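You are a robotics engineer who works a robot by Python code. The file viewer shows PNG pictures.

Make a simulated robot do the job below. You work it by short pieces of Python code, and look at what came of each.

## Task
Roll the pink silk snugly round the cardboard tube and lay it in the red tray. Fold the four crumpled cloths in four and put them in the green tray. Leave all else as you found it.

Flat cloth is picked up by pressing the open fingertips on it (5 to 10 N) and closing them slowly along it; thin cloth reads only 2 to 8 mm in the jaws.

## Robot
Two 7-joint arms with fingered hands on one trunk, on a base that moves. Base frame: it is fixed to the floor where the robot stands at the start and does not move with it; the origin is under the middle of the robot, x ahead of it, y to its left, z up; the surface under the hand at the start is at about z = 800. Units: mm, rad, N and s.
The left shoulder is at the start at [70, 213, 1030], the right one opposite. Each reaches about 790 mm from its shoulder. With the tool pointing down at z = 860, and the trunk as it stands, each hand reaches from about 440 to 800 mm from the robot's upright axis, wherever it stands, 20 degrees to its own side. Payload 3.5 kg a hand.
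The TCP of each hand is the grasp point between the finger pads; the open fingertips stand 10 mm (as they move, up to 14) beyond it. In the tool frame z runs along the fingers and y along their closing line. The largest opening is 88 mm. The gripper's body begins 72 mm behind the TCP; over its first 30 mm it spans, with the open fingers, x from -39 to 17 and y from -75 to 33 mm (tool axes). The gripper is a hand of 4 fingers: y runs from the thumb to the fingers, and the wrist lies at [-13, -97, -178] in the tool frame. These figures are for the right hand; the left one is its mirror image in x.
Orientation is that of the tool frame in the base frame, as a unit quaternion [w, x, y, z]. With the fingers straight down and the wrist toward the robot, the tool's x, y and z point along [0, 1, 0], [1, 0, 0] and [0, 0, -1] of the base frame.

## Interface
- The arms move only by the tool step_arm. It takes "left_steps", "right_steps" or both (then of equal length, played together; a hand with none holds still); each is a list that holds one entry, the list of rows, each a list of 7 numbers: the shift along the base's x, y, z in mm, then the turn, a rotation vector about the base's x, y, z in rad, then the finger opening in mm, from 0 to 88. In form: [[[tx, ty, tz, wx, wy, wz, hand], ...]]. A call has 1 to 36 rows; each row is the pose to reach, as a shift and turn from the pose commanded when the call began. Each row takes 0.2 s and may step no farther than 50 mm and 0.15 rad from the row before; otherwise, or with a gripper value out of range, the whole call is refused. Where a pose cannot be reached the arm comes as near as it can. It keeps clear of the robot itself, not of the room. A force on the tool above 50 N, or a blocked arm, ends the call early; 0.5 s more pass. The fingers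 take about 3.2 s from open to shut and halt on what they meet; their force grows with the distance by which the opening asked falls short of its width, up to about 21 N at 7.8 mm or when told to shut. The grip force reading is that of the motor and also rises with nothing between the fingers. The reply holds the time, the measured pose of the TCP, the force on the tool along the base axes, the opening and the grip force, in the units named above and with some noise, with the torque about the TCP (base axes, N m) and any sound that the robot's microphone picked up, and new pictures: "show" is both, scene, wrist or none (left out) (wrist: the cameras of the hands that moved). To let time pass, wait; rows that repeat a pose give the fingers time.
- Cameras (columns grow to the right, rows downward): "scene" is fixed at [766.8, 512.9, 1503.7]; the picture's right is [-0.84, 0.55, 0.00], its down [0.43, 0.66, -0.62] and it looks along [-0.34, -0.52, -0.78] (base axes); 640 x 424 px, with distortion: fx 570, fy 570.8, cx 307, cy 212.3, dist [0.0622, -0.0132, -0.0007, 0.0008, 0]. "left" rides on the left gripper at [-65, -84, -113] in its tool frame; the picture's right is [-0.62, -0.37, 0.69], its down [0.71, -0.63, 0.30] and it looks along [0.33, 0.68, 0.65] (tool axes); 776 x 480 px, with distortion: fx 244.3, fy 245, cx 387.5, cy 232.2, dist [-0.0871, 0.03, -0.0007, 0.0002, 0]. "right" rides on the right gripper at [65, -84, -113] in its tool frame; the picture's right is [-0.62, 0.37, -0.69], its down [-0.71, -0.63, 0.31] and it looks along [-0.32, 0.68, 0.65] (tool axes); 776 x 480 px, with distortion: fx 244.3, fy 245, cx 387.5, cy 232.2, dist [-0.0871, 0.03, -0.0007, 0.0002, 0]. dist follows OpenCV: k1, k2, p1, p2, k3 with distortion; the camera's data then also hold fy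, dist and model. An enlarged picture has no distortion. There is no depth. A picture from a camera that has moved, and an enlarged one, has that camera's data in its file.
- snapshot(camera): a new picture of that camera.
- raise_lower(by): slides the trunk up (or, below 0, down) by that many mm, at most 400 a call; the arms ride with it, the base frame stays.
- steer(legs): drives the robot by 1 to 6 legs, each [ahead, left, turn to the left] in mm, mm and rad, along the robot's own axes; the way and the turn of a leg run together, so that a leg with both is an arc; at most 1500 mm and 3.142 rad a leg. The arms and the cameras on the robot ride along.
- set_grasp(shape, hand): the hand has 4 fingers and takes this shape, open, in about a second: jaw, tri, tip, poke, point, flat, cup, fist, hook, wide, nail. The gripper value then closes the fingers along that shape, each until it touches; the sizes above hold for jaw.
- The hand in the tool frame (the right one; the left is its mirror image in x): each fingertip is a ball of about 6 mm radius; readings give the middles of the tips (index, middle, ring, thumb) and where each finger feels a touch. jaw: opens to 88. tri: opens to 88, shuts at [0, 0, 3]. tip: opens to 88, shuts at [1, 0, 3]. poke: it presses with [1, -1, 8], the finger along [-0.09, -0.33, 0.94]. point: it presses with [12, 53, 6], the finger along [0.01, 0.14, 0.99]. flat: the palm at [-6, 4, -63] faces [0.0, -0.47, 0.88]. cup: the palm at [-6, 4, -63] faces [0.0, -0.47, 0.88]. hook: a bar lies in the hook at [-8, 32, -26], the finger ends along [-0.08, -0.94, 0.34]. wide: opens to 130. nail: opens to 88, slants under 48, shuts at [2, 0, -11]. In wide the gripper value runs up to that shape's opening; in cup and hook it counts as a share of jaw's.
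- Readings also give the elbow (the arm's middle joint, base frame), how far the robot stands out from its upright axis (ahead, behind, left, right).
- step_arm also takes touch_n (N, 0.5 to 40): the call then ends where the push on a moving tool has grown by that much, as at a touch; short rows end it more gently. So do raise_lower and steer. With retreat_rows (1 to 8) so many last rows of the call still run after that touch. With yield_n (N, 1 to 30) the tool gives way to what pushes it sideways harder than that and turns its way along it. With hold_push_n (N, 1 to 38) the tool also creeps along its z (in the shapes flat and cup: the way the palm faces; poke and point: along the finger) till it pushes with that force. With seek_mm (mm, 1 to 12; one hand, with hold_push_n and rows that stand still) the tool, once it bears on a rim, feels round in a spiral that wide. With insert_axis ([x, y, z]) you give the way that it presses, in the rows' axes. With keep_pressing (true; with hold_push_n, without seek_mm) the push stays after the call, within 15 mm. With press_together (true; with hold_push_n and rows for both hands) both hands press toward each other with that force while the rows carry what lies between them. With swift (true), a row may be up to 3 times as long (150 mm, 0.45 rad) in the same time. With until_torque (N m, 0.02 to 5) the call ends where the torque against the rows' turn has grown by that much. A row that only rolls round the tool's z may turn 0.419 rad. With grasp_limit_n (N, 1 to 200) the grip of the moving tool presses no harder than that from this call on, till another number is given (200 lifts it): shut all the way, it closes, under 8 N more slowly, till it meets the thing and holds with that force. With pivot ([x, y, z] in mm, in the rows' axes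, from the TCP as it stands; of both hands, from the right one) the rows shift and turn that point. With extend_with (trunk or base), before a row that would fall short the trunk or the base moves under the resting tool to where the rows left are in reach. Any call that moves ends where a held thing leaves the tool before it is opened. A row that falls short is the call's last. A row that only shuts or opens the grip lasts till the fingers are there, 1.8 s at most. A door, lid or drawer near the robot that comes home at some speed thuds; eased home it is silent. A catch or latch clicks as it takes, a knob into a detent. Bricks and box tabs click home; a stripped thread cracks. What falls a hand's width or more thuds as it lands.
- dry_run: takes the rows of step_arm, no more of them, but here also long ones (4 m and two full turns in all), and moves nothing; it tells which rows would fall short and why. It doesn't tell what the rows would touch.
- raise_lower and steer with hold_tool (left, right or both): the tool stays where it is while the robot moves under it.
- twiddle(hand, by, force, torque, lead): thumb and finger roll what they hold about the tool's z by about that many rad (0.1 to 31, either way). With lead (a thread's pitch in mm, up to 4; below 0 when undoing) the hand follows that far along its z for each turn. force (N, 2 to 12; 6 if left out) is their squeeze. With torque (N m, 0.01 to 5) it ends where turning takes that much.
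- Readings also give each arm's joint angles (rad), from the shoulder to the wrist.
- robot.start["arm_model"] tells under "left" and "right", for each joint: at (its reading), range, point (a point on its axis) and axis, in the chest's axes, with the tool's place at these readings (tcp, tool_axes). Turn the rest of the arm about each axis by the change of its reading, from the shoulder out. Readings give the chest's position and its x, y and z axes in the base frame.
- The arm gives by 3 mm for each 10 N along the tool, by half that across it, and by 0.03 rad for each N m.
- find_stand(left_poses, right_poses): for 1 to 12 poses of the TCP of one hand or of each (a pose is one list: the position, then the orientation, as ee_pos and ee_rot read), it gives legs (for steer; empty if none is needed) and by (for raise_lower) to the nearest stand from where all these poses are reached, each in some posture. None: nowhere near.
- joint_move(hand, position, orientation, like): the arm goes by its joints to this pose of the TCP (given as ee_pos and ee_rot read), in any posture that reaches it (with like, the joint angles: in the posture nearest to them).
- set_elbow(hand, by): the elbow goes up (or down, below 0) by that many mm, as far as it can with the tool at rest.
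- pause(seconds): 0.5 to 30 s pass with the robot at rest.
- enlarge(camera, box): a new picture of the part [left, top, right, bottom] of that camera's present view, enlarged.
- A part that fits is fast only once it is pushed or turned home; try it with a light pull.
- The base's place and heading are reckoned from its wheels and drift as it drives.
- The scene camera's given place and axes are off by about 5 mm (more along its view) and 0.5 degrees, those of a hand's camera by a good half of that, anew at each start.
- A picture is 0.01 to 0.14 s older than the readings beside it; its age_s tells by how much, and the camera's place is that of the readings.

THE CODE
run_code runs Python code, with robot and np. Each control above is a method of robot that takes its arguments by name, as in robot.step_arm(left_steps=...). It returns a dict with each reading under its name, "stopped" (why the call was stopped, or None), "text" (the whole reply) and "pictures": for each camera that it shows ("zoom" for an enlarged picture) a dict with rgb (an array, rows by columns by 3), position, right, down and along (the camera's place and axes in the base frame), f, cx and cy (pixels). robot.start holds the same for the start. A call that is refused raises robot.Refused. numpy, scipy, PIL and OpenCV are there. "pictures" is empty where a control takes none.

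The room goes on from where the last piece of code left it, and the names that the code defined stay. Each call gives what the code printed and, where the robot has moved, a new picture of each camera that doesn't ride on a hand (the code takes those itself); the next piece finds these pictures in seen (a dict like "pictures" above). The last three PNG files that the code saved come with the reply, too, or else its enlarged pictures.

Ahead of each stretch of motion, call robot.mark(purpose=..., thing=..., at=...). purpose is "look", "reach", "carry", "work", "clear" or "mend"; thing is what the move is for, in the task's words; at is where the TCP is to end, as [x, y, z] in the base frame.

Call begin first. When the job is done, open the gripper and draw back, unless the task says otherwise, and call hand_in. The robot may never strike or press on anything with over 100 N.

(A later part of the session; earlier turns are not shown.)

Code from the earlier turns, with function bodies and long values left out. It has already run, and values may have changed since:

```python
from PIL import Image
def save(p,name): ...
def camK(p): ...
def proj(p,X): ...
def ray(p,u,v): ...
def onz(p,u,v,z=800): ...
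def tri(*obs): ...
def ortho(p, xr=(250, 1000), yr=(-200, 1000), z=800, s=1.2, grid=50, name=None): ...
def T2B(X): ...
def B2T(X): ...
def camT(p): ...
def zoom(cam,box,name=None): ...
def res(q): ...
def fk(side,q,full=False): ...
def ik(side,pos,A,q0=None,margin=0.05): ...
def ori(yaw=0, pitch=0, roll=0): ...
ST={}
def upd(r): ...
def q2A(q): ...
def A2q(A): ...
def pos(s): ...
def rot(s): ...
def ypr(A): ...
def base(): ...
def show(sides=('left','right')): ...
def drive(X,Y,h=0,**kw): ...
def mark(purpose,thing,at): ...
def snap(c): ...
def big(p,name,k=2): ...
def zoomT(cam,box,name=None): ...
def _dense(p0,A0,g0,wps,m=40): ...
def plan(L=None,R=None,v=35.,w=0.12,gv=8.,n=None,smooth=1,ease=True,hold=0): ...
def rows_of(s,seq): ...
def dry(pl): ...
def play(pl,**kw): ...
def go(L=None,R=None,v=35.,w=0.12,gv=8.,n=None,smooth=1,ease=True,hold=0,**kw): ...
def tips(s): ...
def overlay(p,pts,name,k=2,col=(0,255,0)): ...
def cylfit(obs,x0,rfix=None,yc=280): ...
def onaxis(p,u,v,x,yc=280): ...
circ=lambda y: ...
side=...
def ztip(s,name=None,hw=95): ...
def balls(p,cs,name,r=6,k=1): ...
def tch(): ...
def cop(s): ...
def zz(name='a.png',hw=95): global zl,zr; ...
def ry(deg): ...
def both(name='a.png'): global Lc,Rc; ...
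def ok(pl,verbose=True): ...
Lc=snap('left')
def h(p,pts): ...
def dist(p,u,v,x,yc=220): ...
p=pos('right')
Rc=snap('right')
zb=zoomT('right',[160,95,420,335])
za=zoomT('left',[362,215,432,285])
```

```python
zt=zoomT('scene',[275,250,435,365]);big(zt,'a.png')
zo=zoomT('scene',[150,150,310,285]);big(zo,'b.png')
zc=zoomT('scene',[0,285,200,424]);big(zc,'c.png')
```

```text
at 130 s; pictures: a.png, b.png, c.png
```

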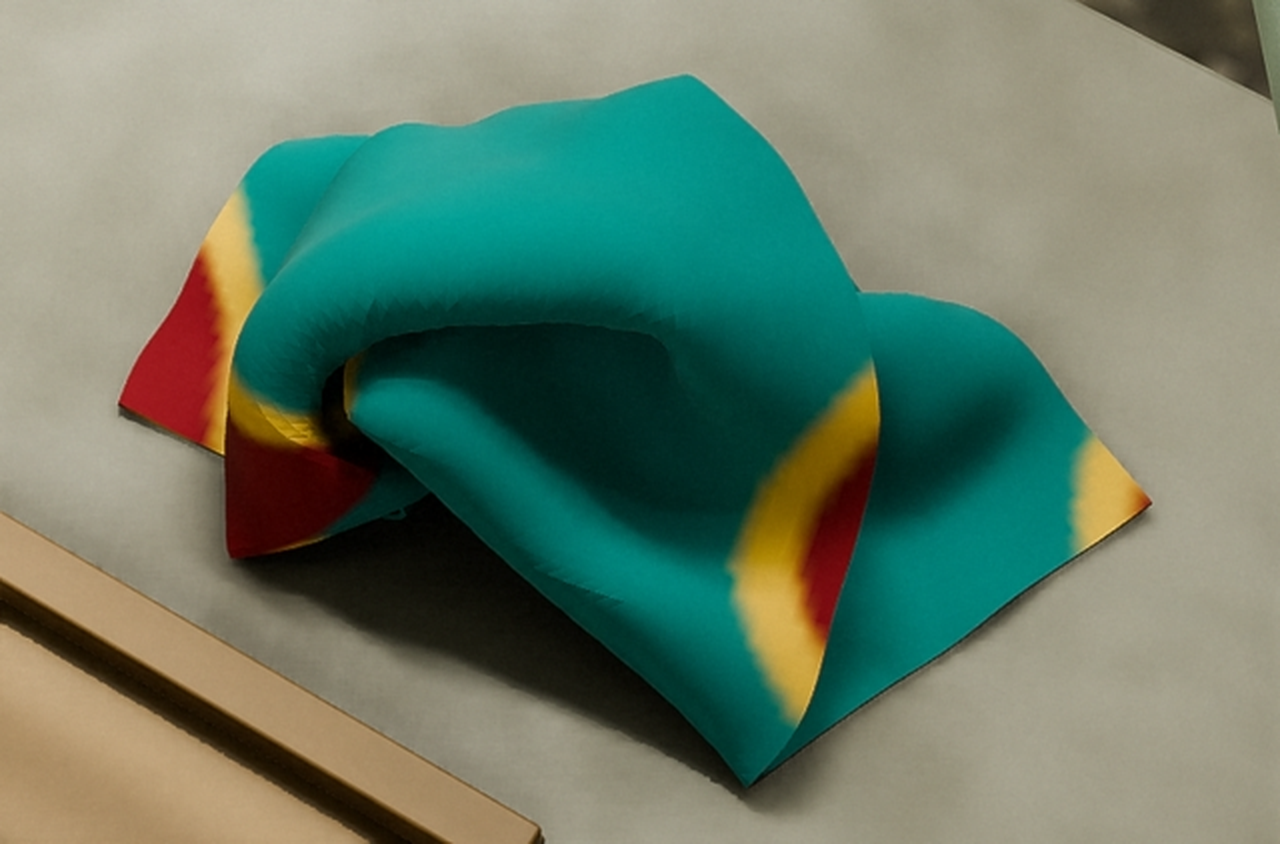

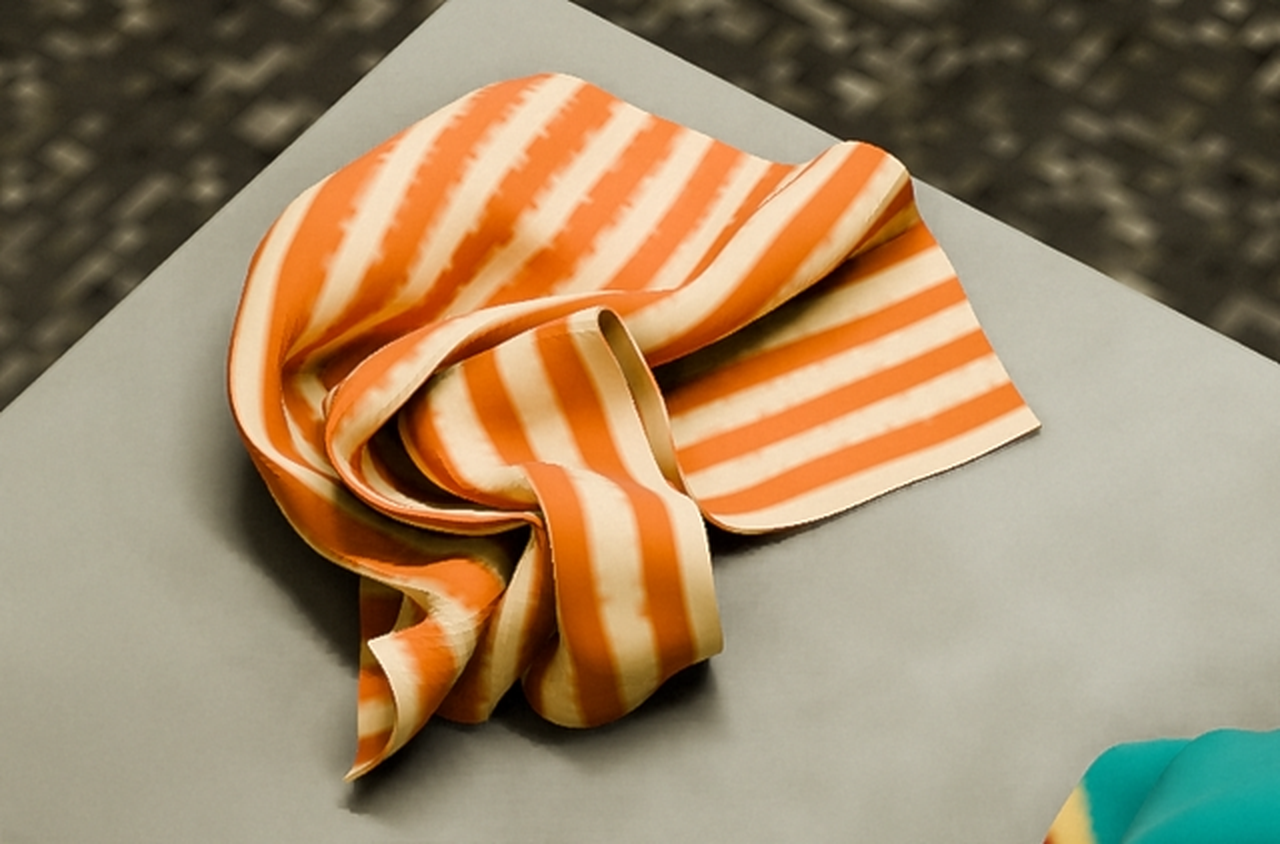

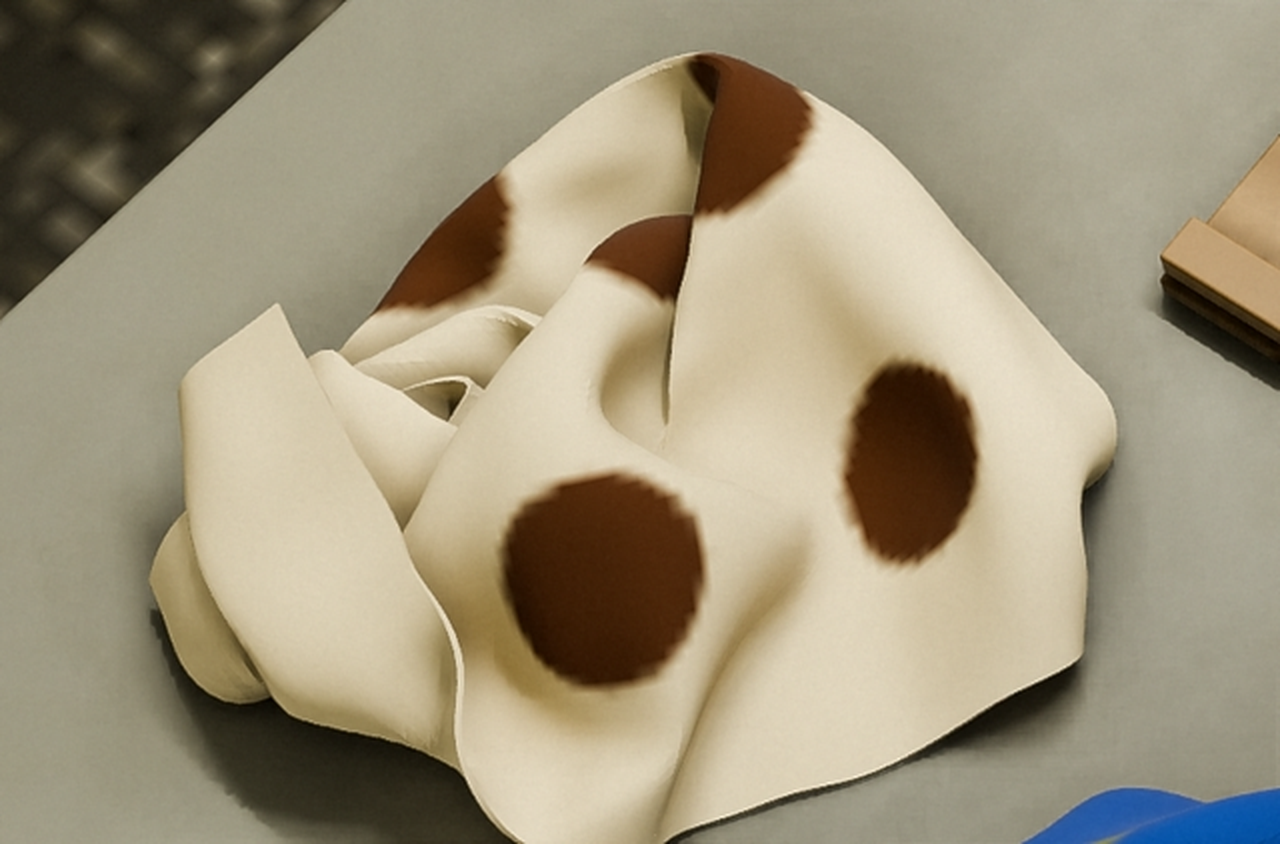

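```python
def reach(s,p,A,b,cz=1025,q0=None):
    best=None
    for q in ([q0] if q0 is not None else [])+[[2.2,.5,.85,1.8,.6,-.2,-.6],[2.0,.7,.8,1.5,.3,-.8,-1.8]]:
        qq,e,er=ik(s,np.array(p,float)-[b[0],b[1],cz],A,q)
        if best is None or e+100*er<best[1]:best=(qq,e+100*er)
        if best[1]<1:break
    return round(best[1],1),best[0].round(2)
print('A',onz(zt,1150/2,503/2,807).round(),'C',onz(zt,119/2,403/2,808).round(),'edge pts',onz(zt,222/2,455/2,808).round(),onz(zt,235/2,190/2,812).round())
for b in [(90,170),(120,190),(140,200)]:
    print(b)
    for s,p,A in [('left',(530,88,812),ori(-50)),('right',(580,-40,812),ori(125)),('right',(580,-40,812),ori(100)),
                  ('left',(560,340,815),ori(-45)),('right',(560,140,815),ori(45)),('left',(800,340,950),ori(-45)),('right',(800,140,950),ori(45)),('left',(640,340,1090),ori(-45)),('right',(640,140,1090),ori(45)),('left',(830,590,830),ori(0,10))]:
        print('  ',s,p,ypr(A)[0],*reach(s,p,A,b))
```

```text
A [511. 100. 807.] C [600. -70. 808.] edge pts [598. -48. 808.] [551. -77. 812.]
(90, 170)
   left (530, 88, 812) -50.0 0.0 [ 2.12  0.11  0.99  1.9   0.52  0.15 -0.64]
   right (580, -40, 812) 125.0 0.0 [ 2.15  0.39  0.24  1.36 -0.17 -1.25 -2.13]
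   right (580, -40, 812) 100.0 0.0 [ 2.21  0.59  0.39  1.55  0.1  -0.95 -1.97]
   left (560, 340, 815) -45.0 0.0 [ 2.28  0.86  0.67  2.08  0.47 -0.03 -1.2 ]
   right (560, 140, 815) 45.0 0.0 [ 2.17  0.42  0.86  2.01  0.48  0.13 -0.81]
   left (800, 340, 950) -45.0 1.0 [ 1.83  0.11  0.47  0.2   0.   -1.21 -0.87]
   right (800, 140, 950) 45.0 7.4 [ 1.83 -0.14  0.42  0.2   0.   -1.09 -0.64]
   left (640, 340, 1090) -45.0 0.0 [ 2.64  0.47  0.67  1.35  0.58 -0.89 -1.09]
   right (640, 140, 1090) 45.0 0.0 [ 2.55  0.21  0.86  1.28  0.59 -0.79 -0.85]
   left (830, 590, 830) 0.0 0.1 [ 1.65  0.45  0.49  0.31  0.11 -0.61 -0.71]
(120, 190)
   left (530, 88, 812) -50.0 0.0 [ 2.14  0.04  1.04  1.96  0.56  0.2  -0.53]
   right (580, -40, 812) 125.0 0.0 [ 2.24  0.44  0.18  1.51 -0.1  -1.19 -2.23]
   right (580, -40, 812) 100.0 0.0 [ 2.3   0.68  0.35  1.67  0.18 -0.91 -2.06]
   left (560, 340, 815) -45.0 0.0 [ 2.3   0.87  0.7   2.21  0.5   0.07 -1.13]
   right (560, 140, 815) 45.0 0.0 [ 2.2   0.51  0.85  2.16  0.5   0.19 -0.81]
   left (800, 340, 950) -45.0 0.0 [ 2.1   0.23  0.59  0.8   0.26 -0.89 -1.05]
   right (800, 140, 950) 45.0 0.0 [ 2.07  0.02  0.62  0.72  0.28 -0.85 -0.9 ]
   left (640, 340, 1090) -45.0 0.0 [ 2.69  0.52  0.76  1.5   0.67 -0.81 -1.05]
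   right (640, 140, 1090) 45.0 0.0 [ 2.62  0.32  0.91  1.45  0.65 -0.73 -0.86]
   left (830, 590, 830) 0.0 0.0 [ 1.9   0.63  0.62  0.88  0.3  -0.27 -0.9 ]
(140, 200)
   left (530, 88, 812) -50.0 0.0 [ 2.16 -0.    1.07  1.99  0.6   0.23 -0.46]
   right (580, -40, 812) 125.0 0.0 [ 2.3   0.48  0.15  1.61 -0.04 -1.16 -2.3 ]
   right (580, -40, 812) 100.0 0.0 [ 2.36  0.74  0.32  1.75  0.24 -0.89 -2.11]
   left (560, 340, 815) -45.0 0.0 [ 2.3   0.87  0.72  2.29  0.53  0.13 -1.08]
   right (560, 140, 815) 45.0 0.0 [ 2.23  0.56  0.85  2.25  0.52  0.23 -0.8 ]
   left (800, 340, 950) -45.0 0.0 [ 2.17  0.28  0.64  0.99  0.34 -0.78 -1.07]
   right (800, 140, 950) 45.0 0.0 [ 2.14  0.12  0.69  0.94  0.36 -0.74 -0.96]
   left (640, 340, 1090) -45.0 0.0 [ 2.72  0.55  0.82  1.59  0.71 -0.76 -1.02]
   right (640, 140, 1090) 45.0 0.0 [ 2.66  0.39  0.94  1.55  0.69 -0.7  -0.85]
   left (830, 590, 830) 0.0 0.0 [ 1.98  0.7   0.61  1.07  0.33 -0.17 -0.9 ]
at 130 s; pictures: none, as the robot has not moved
```

```python
mark('reach','teal cloth',[532,88,812])
r=drive(135,195,0);show()
pl=plan(L=[([690,330,935],ori(-65,12),55),([532,92,862],ori(-50,0.5),38)],R=[([720,70,935],ori(45,3),50),([582,-42,875],ori(122,0.5),38)],v=38,w=0.14)
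if ok(pl): r=play(pl)
show();both()
side(ortho(Lc,xr=(460,660),yr=(-60,160),z=800,s=3,grid=20),ortho(Rc,xr=(460,660),yr=(-110,110),z=806,s=3,grid=20),name='b.png')
```

```text
t 131.6 stopped: None base [135.233 197.023   0.002] chest z 1023.4
  left [754.1 438.3 913.9] [-79.5  20.2  -0.1] F [ 0.2  0.8 -0.6] w 70.6 g 0.1 q [ 1.91  0.65  0.9   0.83  0.18 -1.3  -1.75]
  right [787.6 140.8 938. ] [0.4 4.8 0. ] F [-0.  -0.1  0. ] w 62.8 g 0.1 q [ 2.26  0.05  0.8   1.25  0.81 -0.18 -0.28]
t 136.0 stopped: None base [135.233 197.023   0.002] chest z 1022.8
  left [532.1  91.7 863.1] [-50.2   0.2  -0.1] F [0.  0.5 0.2] w 38.9 g 0.2 q [ 2.23  0.09  1.19  2.01  0.7   0.11 -0.47]
  right [581.8 -41.5 875.8] [121.9   0.8   0.3] F [ 0.2 -0.4  0.1] w 38.3 g 0.0 q [ 2.45  0.52  0.2   1.61  0.04 -1.27 -2.22]
at 136 s; pictures: scene, a.png, b.png
```

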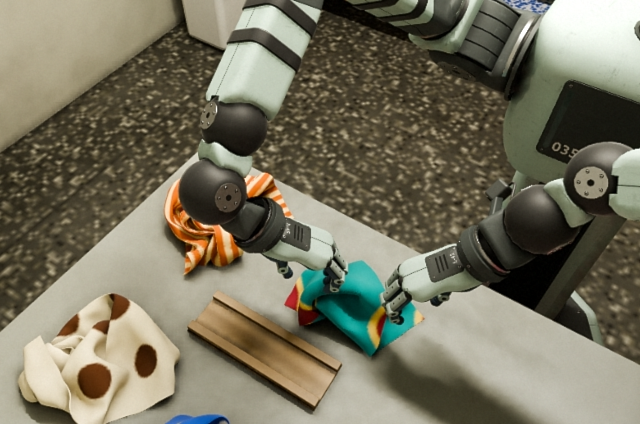

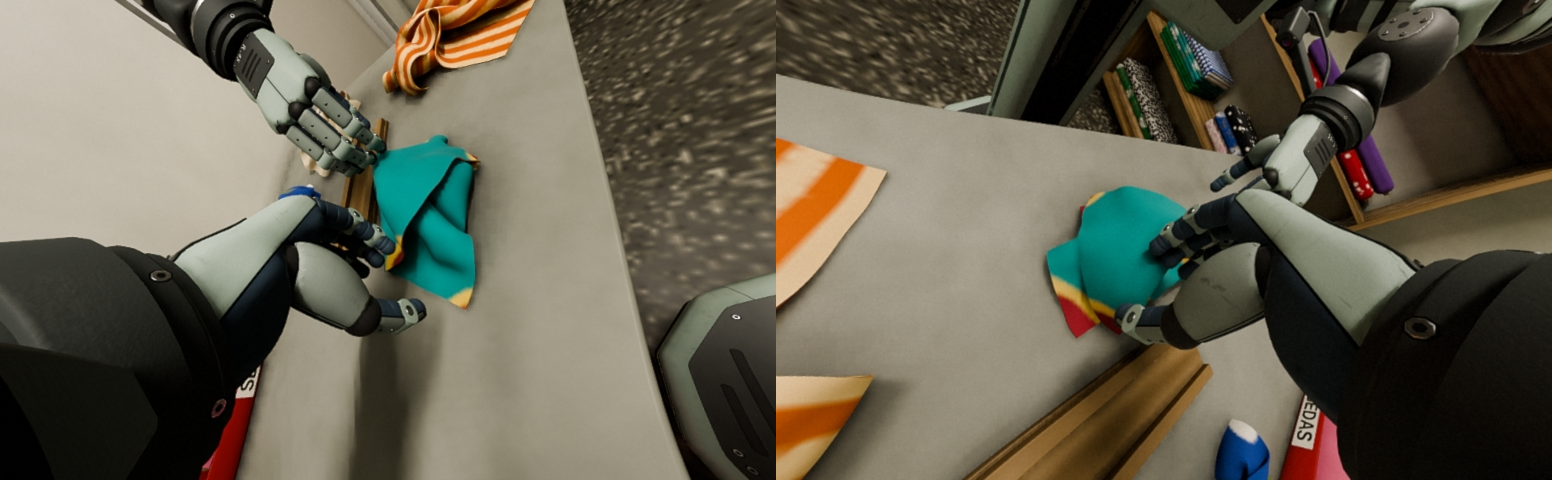

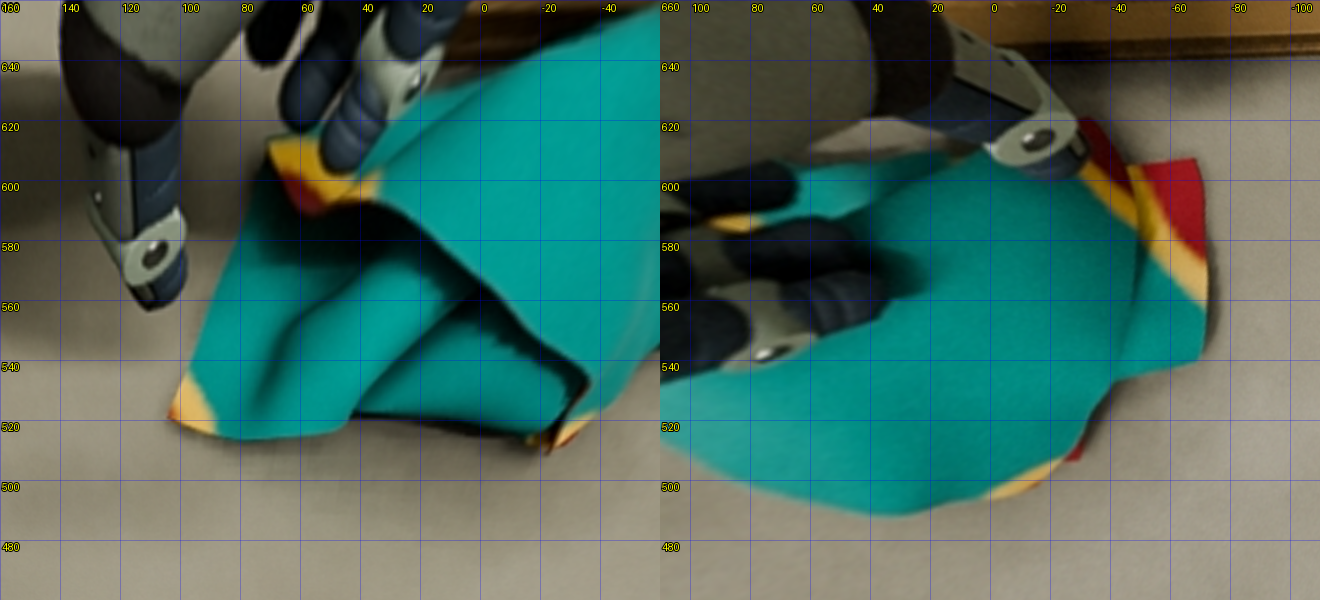

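```python
a=zoomT('left',[340,125,520,320]);b=zoomT('right',[250,175,430,350]);big(a,'a.png');big(b,'b.png')
big(zoomT('scene',[270,255,435,365]),'c.png')
```

```text
at 136 s; pictures: a.png, b.png, c.png
```

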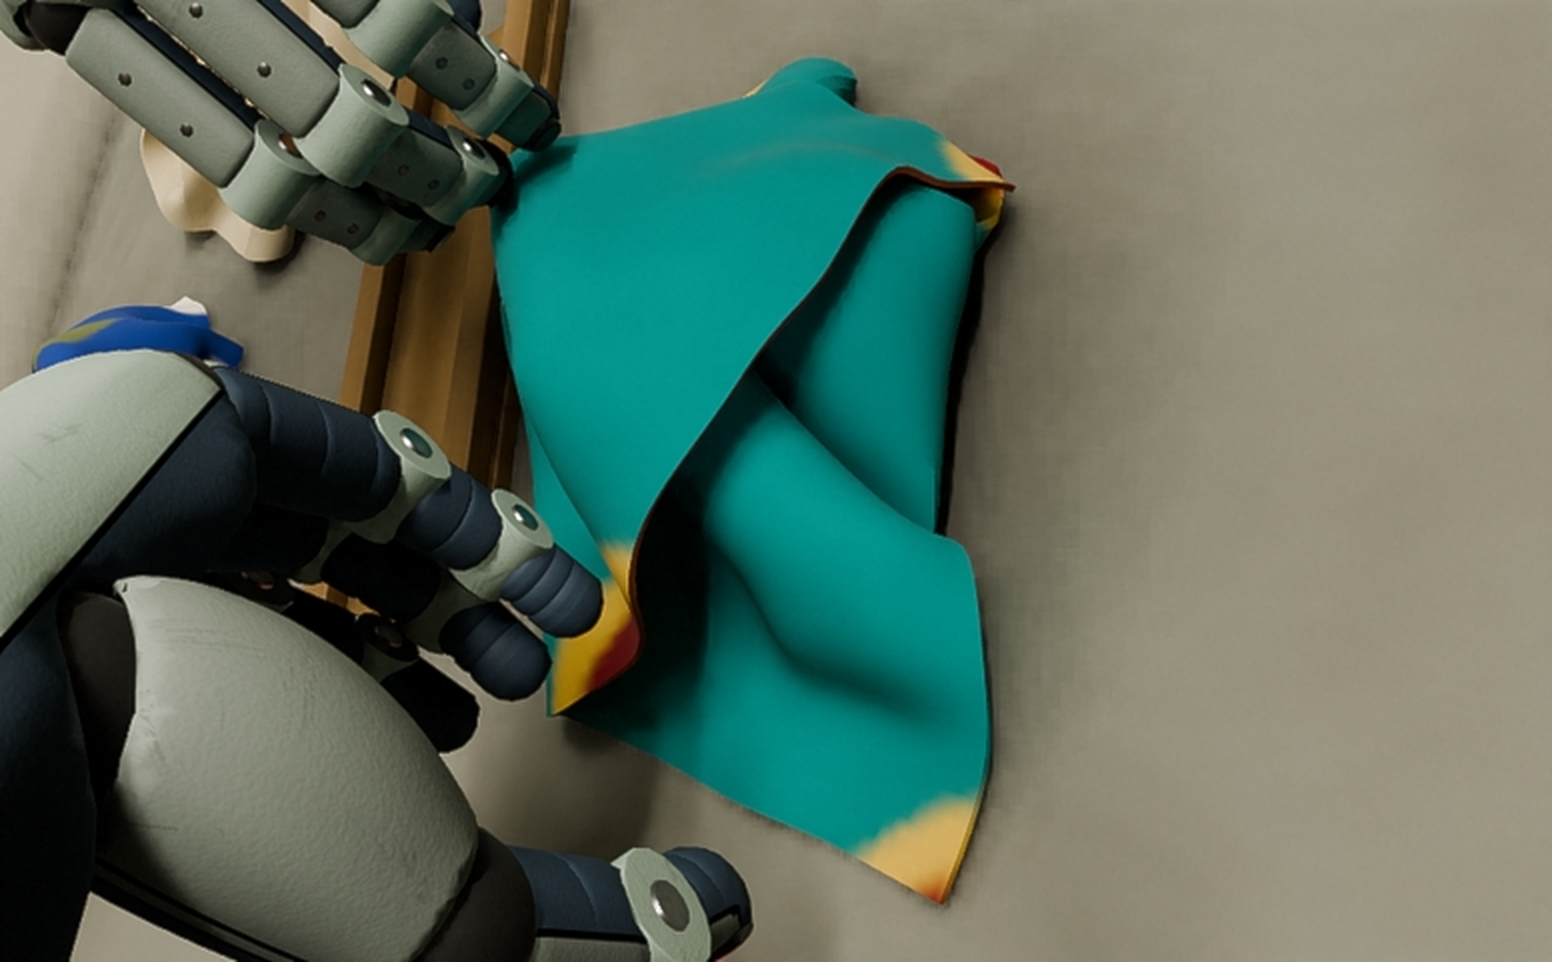

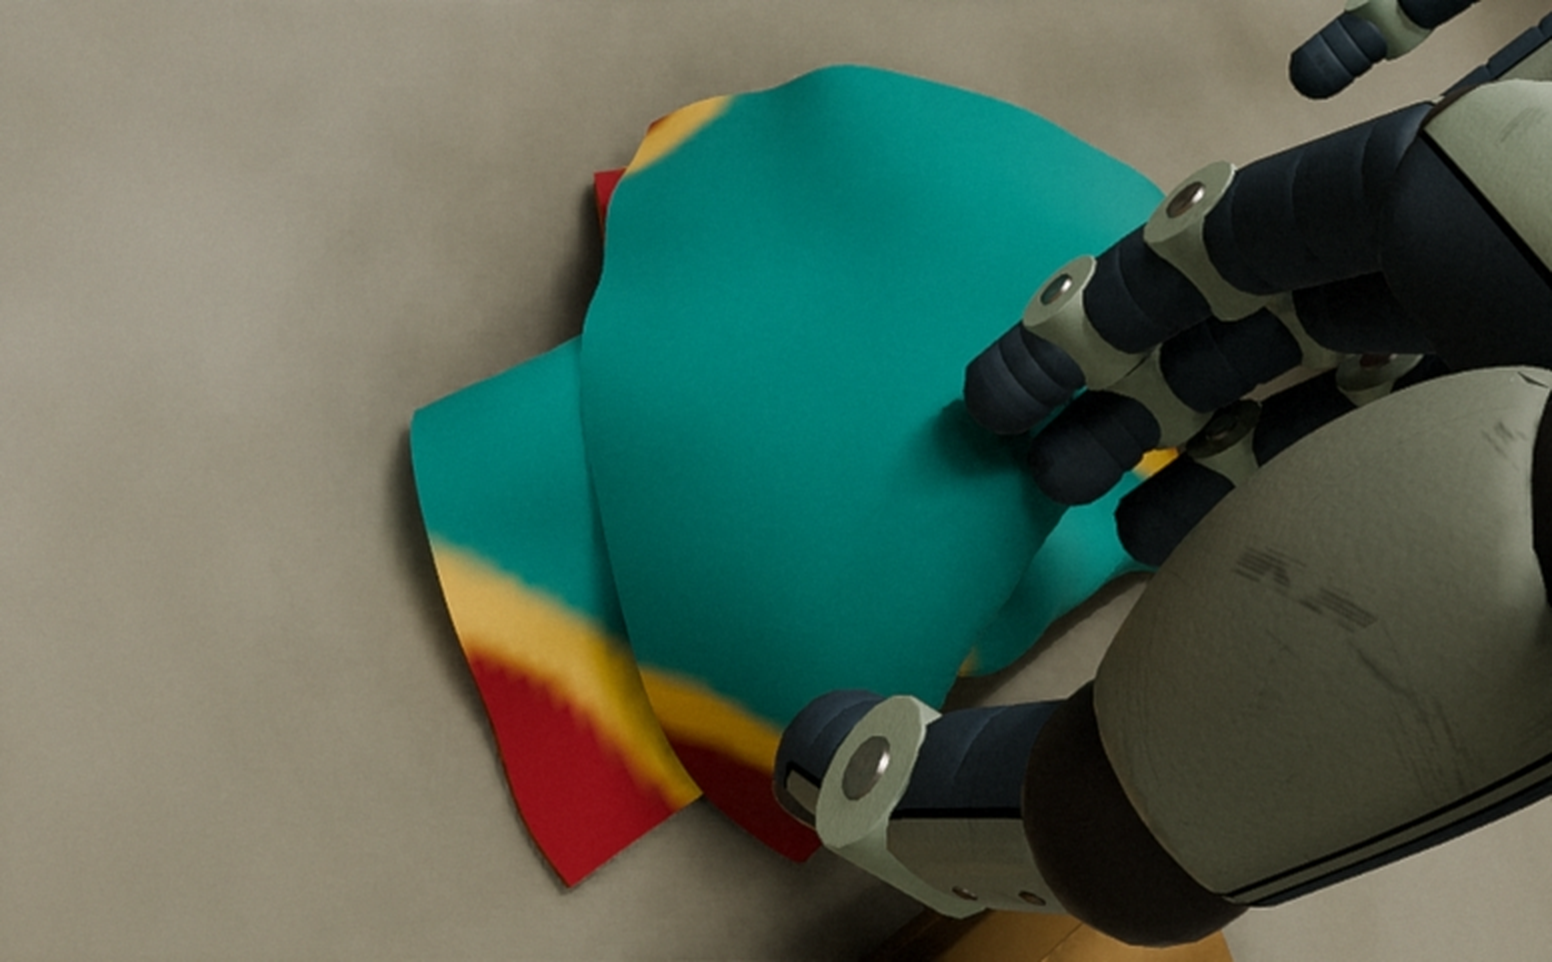

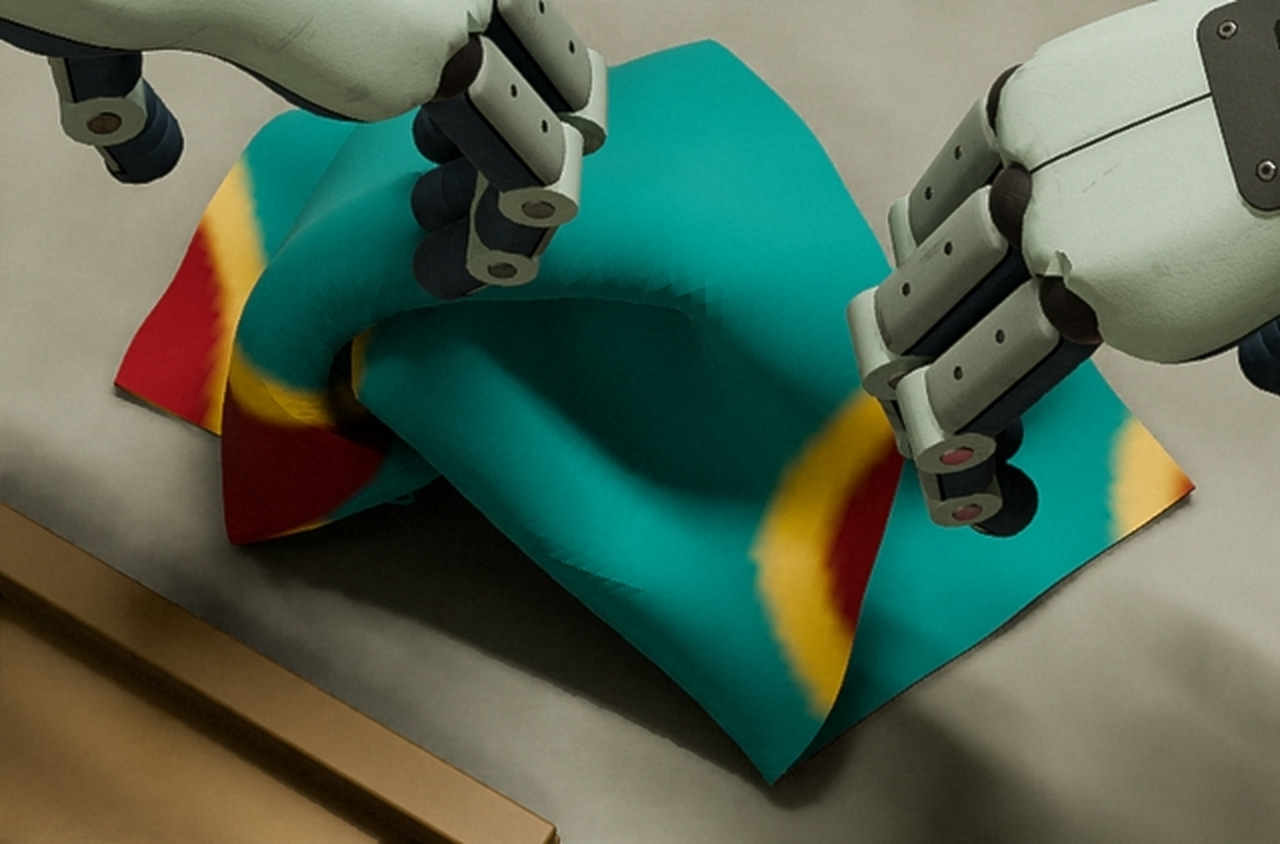

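```python
def u2(deg): return np.array([np.cos(np.radians(deg)),np.sin(np.radians(deg)),0.])
def press(sides,F=7,n=3):
    global r
    r=go(**{('L' if s=='left' else 'R'):[(None,None,None)] for s in sides},n=n,ease=False,hold_push_n=F)
    for i in range(3):
        if all(B2T(ST[s+'_contact_force'])[2]>0.6*F for s in sides): break
        r=go(**{('L' if s=='left' else 'R'):[(None,None,None)] for s in sides},n=2,ease=False,hold_push_n=F)
    for s in sides: print(s,pos(s).round(1),ypr(rot(s)),'F',B2T(ST[s+'_contact_force']).round(1),'cop',cop(s))
A_=onz(a,945/2,903/2,801);print(A_)
tp=A_+37*u2(-60);tp[2]=813
mark('reach','teal cloth',tp)
pl=plan(L=[(tp+[0,0,25],ori(-60,0.6),38),(tp,None,38)],R=[([575,-60,915],ori(100,15),50),([560,-90,950],ori(80,30),60)],v=22,w=0.13)
if ok(pl): r=play(pl)
press(['left']);zl=ztip('left','a.png')
```

```text
[519.38877204 104.44702025 801.        ]
left [538.1  70.9 812.7] [-59.7   1.3  -0. ] F [-0.6  0.1  7.9] cop [-14.4  33.4]
at 139 s; pictures: scene, a.png
```

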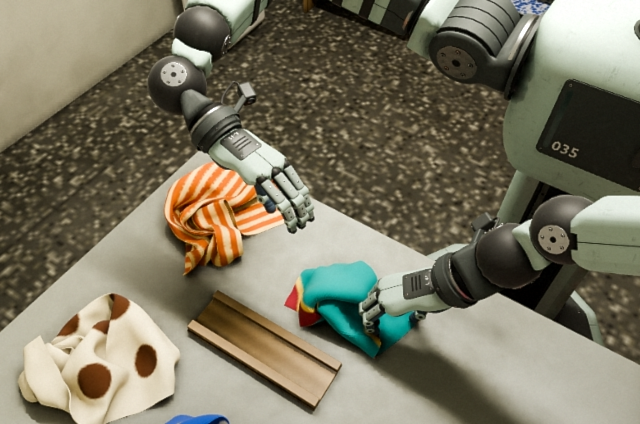

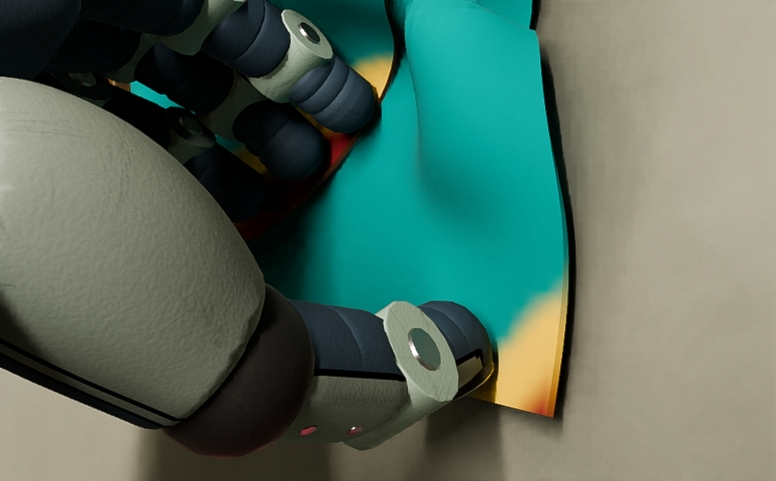

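```python
mark('mend','teal cloth',[526,71,812])
pl=plan(L=[([534,73,828],ori(-66,0.6),36),([524,73,828],ori(-86,0.6),34),([524,72,814],None,34)],v=12,w=0.13)
if ok(pl): r=play(pl)
press(['left']);zl=ztip('left','a.png')
```

```text
left [523.7  72.8 811.9] [-85.9   0.4   0.1] F [0.4 1.  6.2] cop [-6.2 33.2]
at 142 s; pictures: scene, a.png
```

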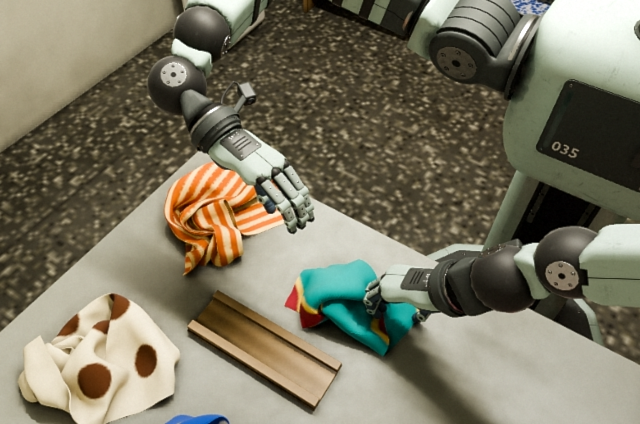

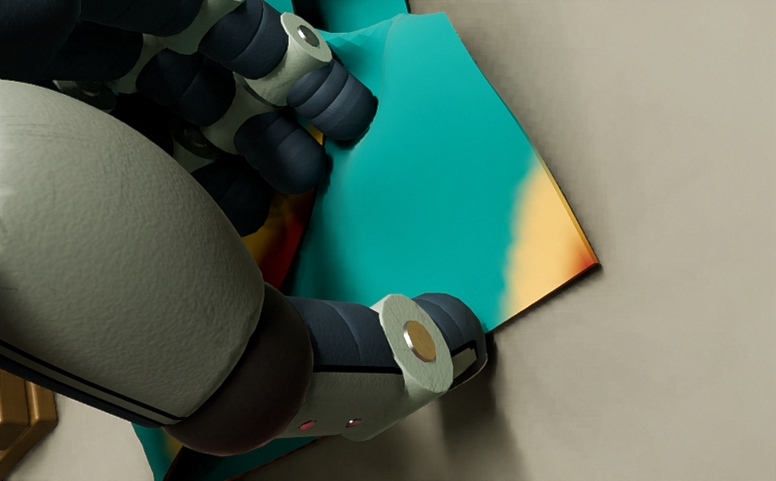

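```python
r=go(L=[([521,76,860],None,34)],v=16);show(['left'])
Lc=snap('left');a=zoomT('left',[360,170,540,330]);side(Image.fromarray(a['rgb']),ortho(a,xr=(460,610),yr=(-20,130),z=801,s=4,grid=10),name='a.png')
Rc=snap('right');big(zoomT('right',[150,200,450,450]),'b.png')
```

```text
t 143.5 stopped: None base [135.325 196.983   0.002] chest z 1022.5
  left [520.5  76.2 857.6] [-85.8   0.    0.1] F [0.4 0.8 0. ] w 33.7 g 0.1 q [ 2.17  0.13  1.09  1.86  0.38 -0.24 -1.12]
at 144 s; pictures: scene, a.png, b.png
```

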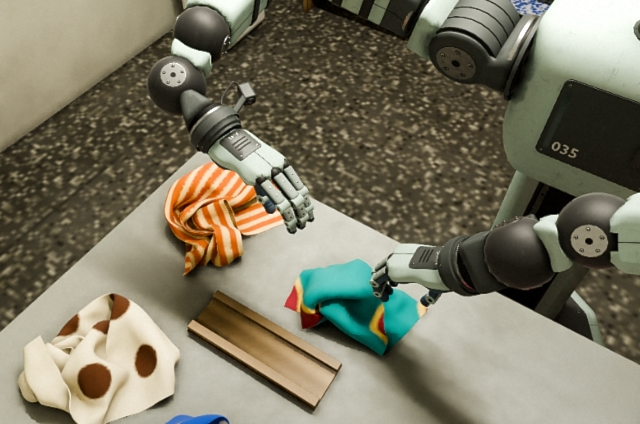

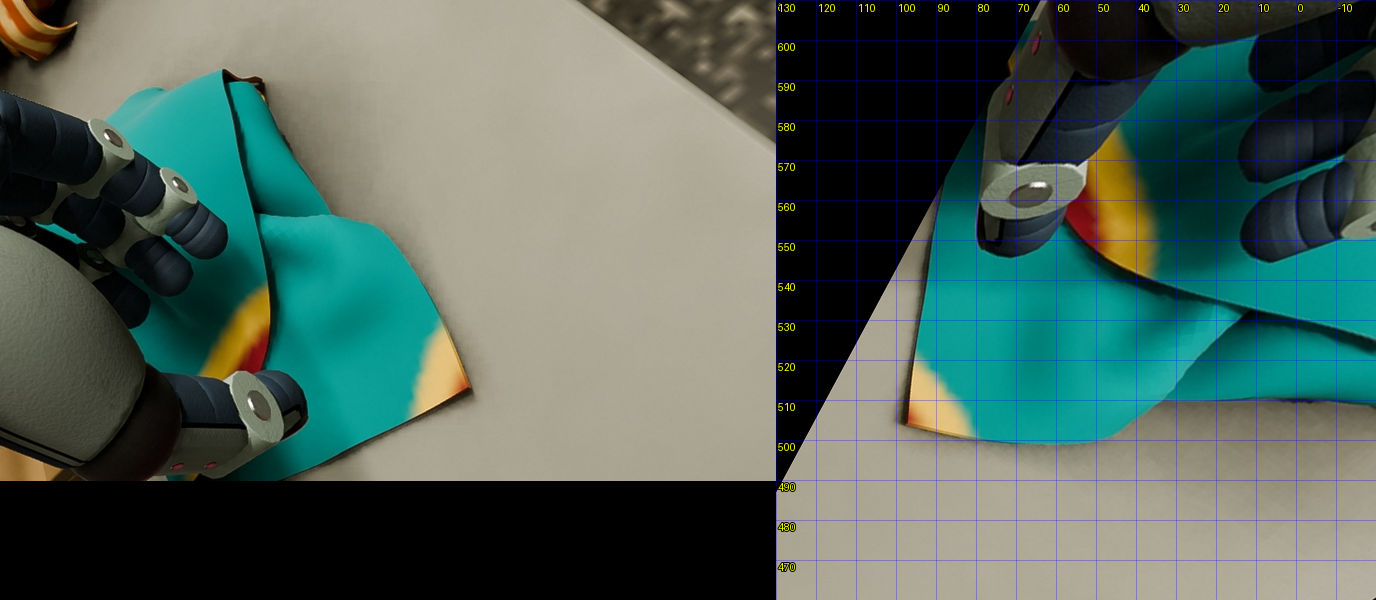

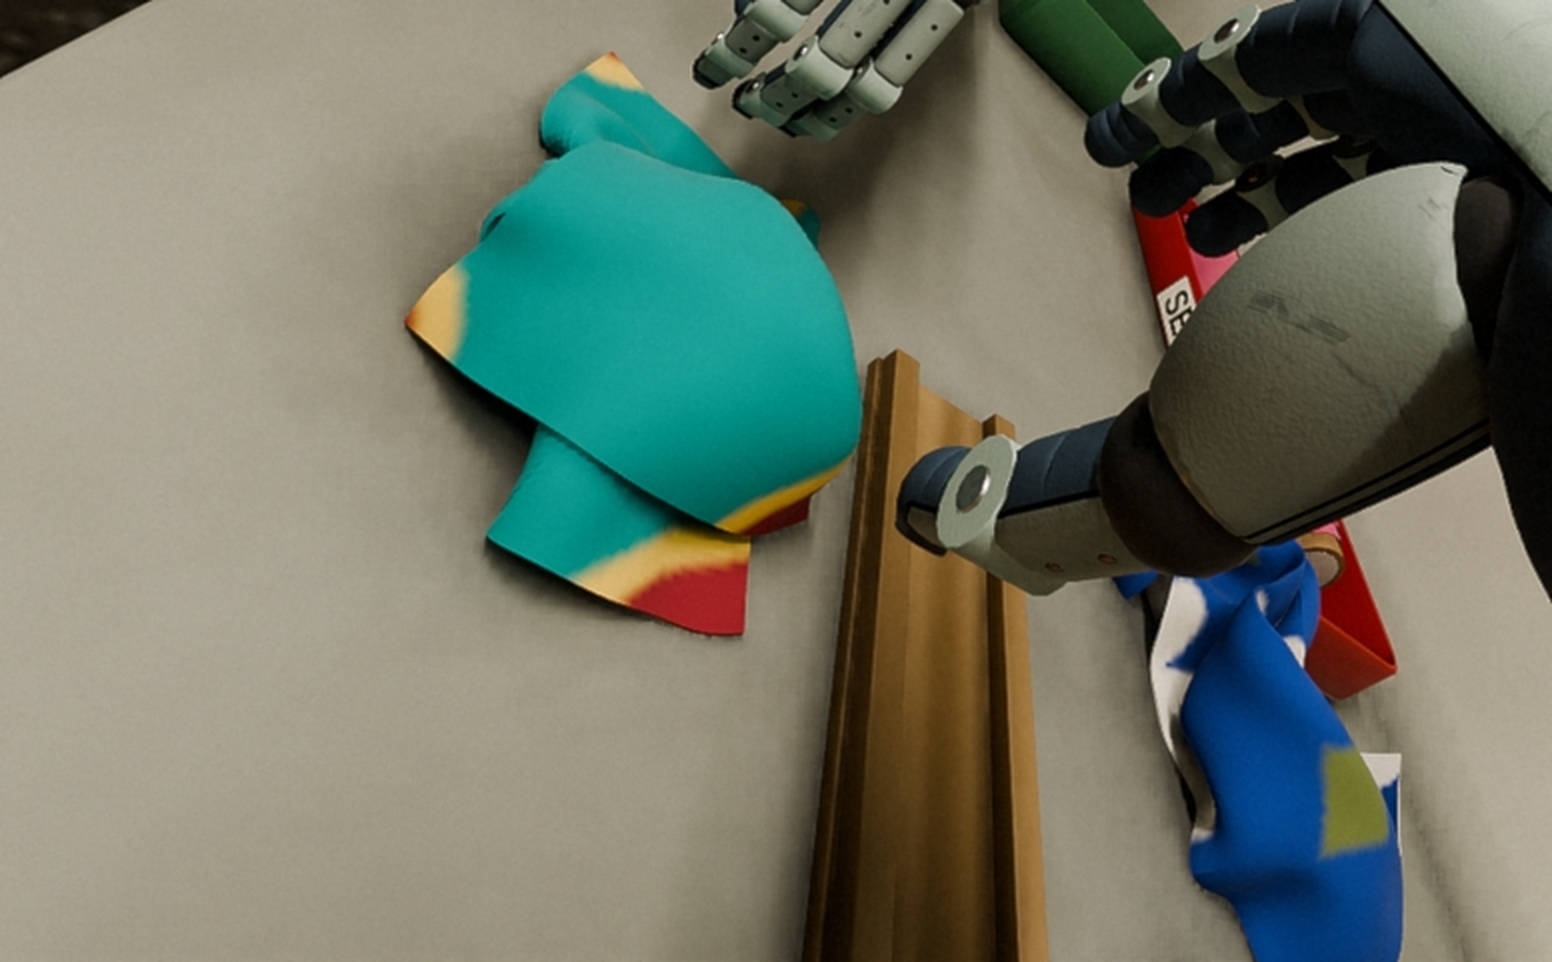

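```python
pl=plan(L=[([535,88,842],ori(-8,0.6),33),([535.5,86,814],None,33)],v=14,w=0.14)
if ok(pl): r=play(pl)
press(['left']);zl=ztip('left','a.png')
```

```text
left [536.1  86.  810.4] [-8.5  0.7  0.1] F [-0.9  0.7  8.9] cop [ -4.8 -23.3]
at 148 s; pictures: scene, a.png
```

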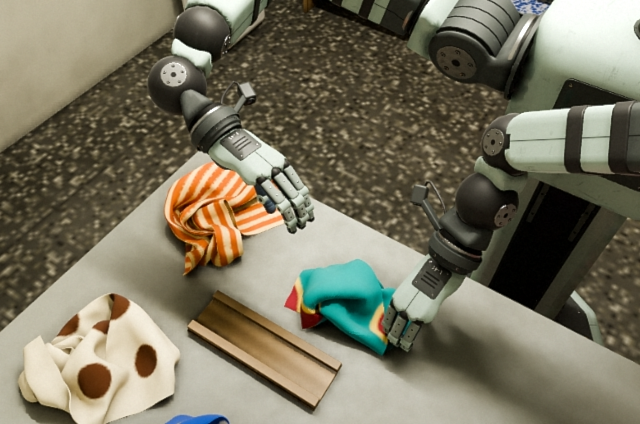

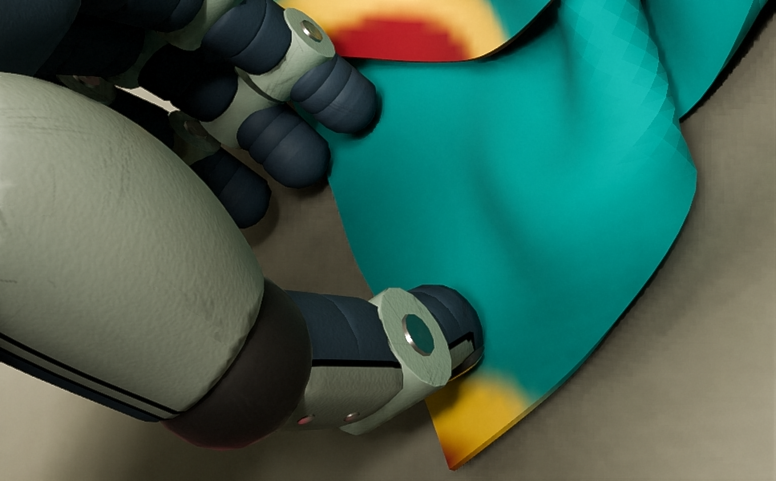

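```python
r=go(L=[(None,ori(-8.5,-0.1),33)],n=1,ease=False,hold_push_n=7,grasp_limit_n=8);print(cop('left'))
r=go(L=[(None,ori(-8.5,0.8),20)],gv=4,ease=False,hold_push_n=7);show(['left']);tch();i1=Image.fromarray(ztip('left',hw=80)['rgb'])
save(ztip('left',hw=80),'a.png')
```

```text
[ -4.3 -23.2]
t 149.6 stopped: None base [135.325 196.983   0.002] chest z 1023.0
  left [536.4  86.5 808.6] [-8.2  1.   0. ] F [1.1 0.2 4.3] w 22.0 g 8.2 q [ 2.23 -0.32  1.15  1.88  1.09  0.18  0.48]
   left tips [[-4.9, 13.1, 2.2], [9.2, 15.7, 1.8], [23.1, 13.9, 0.1], [-0.5, -7.2, 0.2]] [] M [-0.038 -0.052  0.039] cop [-13.    6.3]
   right tips [[5.2, 36.0, 4.1], [-8.7, 35.6, 4.4], [-22.9, 36.1, -0.3], [-0.2, -36.4, 2.4]] [] M [-0.09  -0.019  0.012] cop None
at 150 s; pictures: scene, a.png
```

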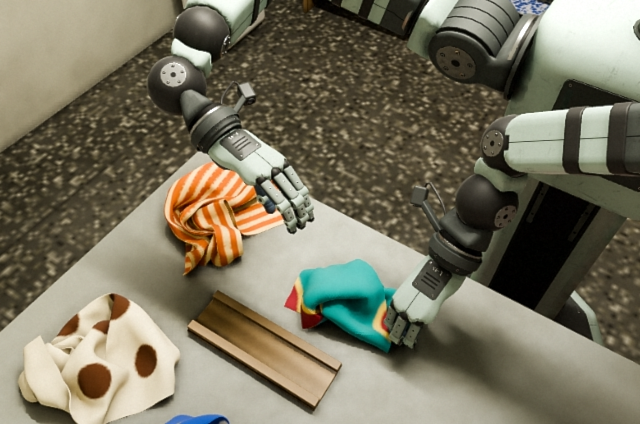

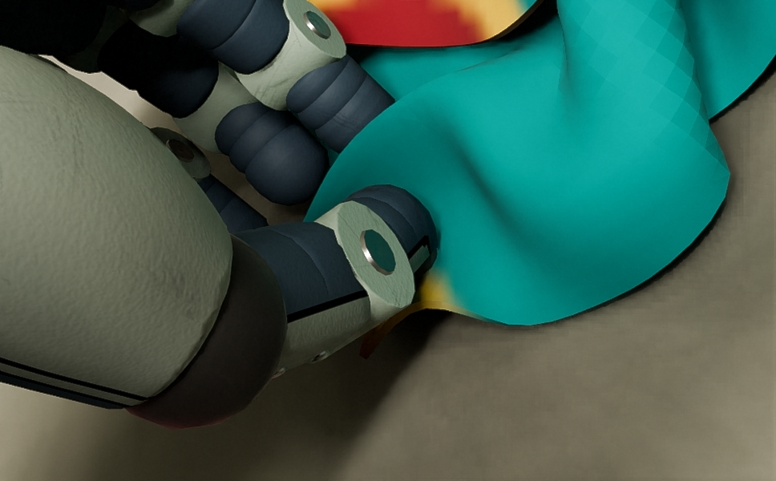

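```python
r=go(L=[(None,ori(-8.5,2.5),0)],gv=5,ease=False,hold=1,hold_push_n=5,grasp_limit_n=10);show(['left']);tch();i1=Image.fromarray(ztip('left',hw=80)['rgb'])
mark('carry','teal cloth',[610,170,1150])
pl=plan(L=[([540,92,860],ori(-10,3),0),([570,130,960],ori(-25,8),0)],v=25)
if ST['left_grasp_force']>5 and ok(pl): r=play(pl)
show(['left']);side(i1,Image.fromarray(ztip('left',hw=120)['rgb']),name='a.png')
```

```text
t 151.2 stopped: None base [135.233 197.023   0.002] chest z 1024.0
  left [536.4  85.7 808.4] [-8.5  2.8 -0.3] F [0.7 1.3 7.1] w 11.2 g 10.3 q [ 2.21 -0.32  1.16  1.9   1.12  0.22  0.49]
   left tips [[-5.0, 8.9, 1.9], [9.7, 10.0, 2.3], [24.0, 7.2, -0.7], [-1.3, -2.7, 0.2]] [] M [-0.062 -0.08   0.036] cop [-13.3   7.6]
   right tips [[5.2, 36.0, 4.1], [-8.7, 35.6, 4.4], [-22.9, 36.1, -0.3], [-0.2, -36.4, 2.4]] [] M [-0.097 -0.035  0.015] cop None
t 153.9 stopped: None base [135.233 197.023   0.002] chest z 1023.5
  left [569.4 131.5 956.9] [-25.4   7.5   0.3] F [ 0.3  0.4 -0.5] w 5.9 g 10.5 q [ 2.44  0.15  1.29  2.02  0.98  0.07 -0.06]
at 154 s; pictures: scene, a.png
```

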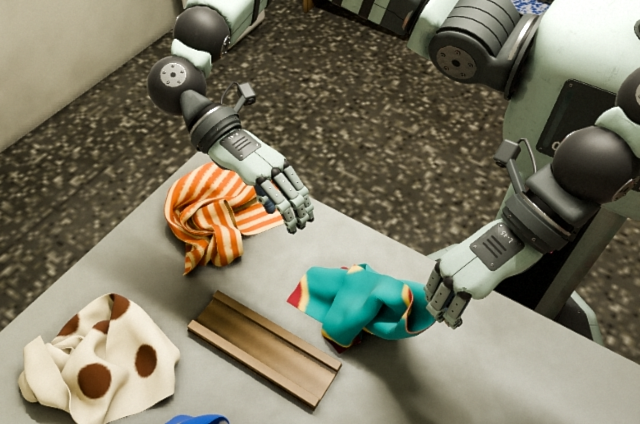

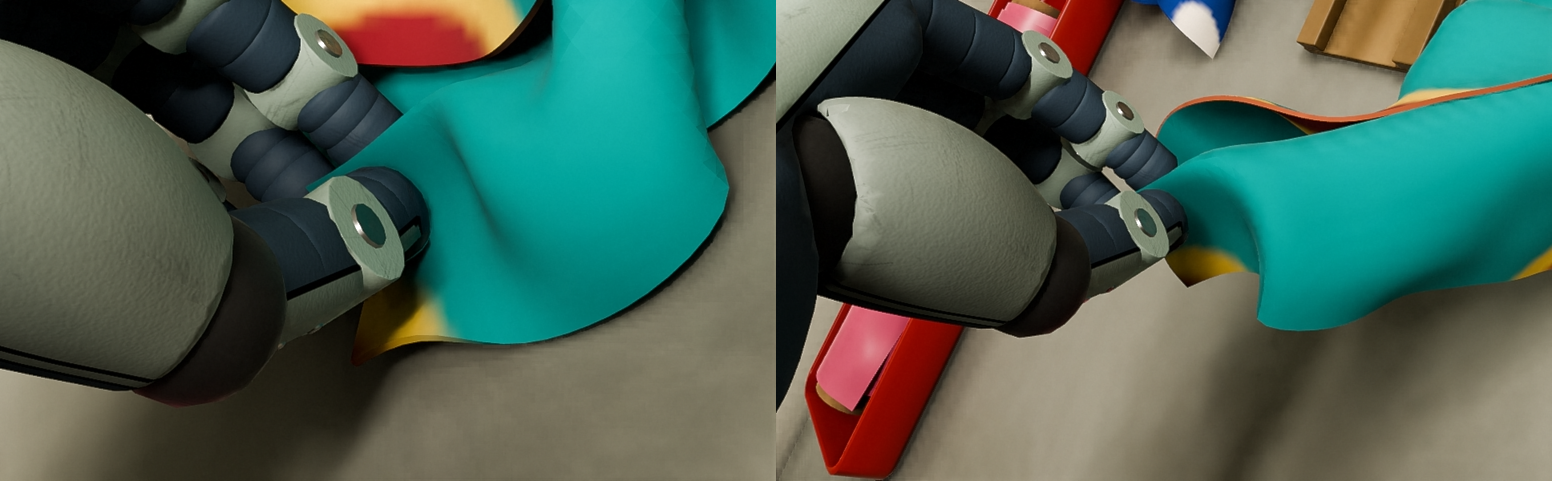

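```python
pl=plan(L=[([600,165,1060],ori(-35,18),0),([615,180,1160],ori(-40,25),0)],v=32)
if ok(pl): r=play(pl)
show();both();big(Rc,'b.png');big(zoomT('scene',[330,230,560,424]),'c.png')
```

```text
t 155.9 stopped: None base [135.233 197.023   0.002] chest z 1023.3
  left [ 614.8  179.5 1160.1] [-39.8  25.1  -0.3] F [ 0.4  0.6 -0.6] w 5.9 g 10.3 q [ 2.6   0.52  1.35  1.78  0.78 -0.18 -0.62]
  right [560.  -90.5 949.8] [80.2 29.9 -0.1] F [-0.  -0.1 -0.6] w 60.1 g 0.1 q [ 2.9   1.29  0.2   1.77  0.31 -1.12 -1.84]
at 159 s; pictures: scene, a.png, b.png, c.png
```

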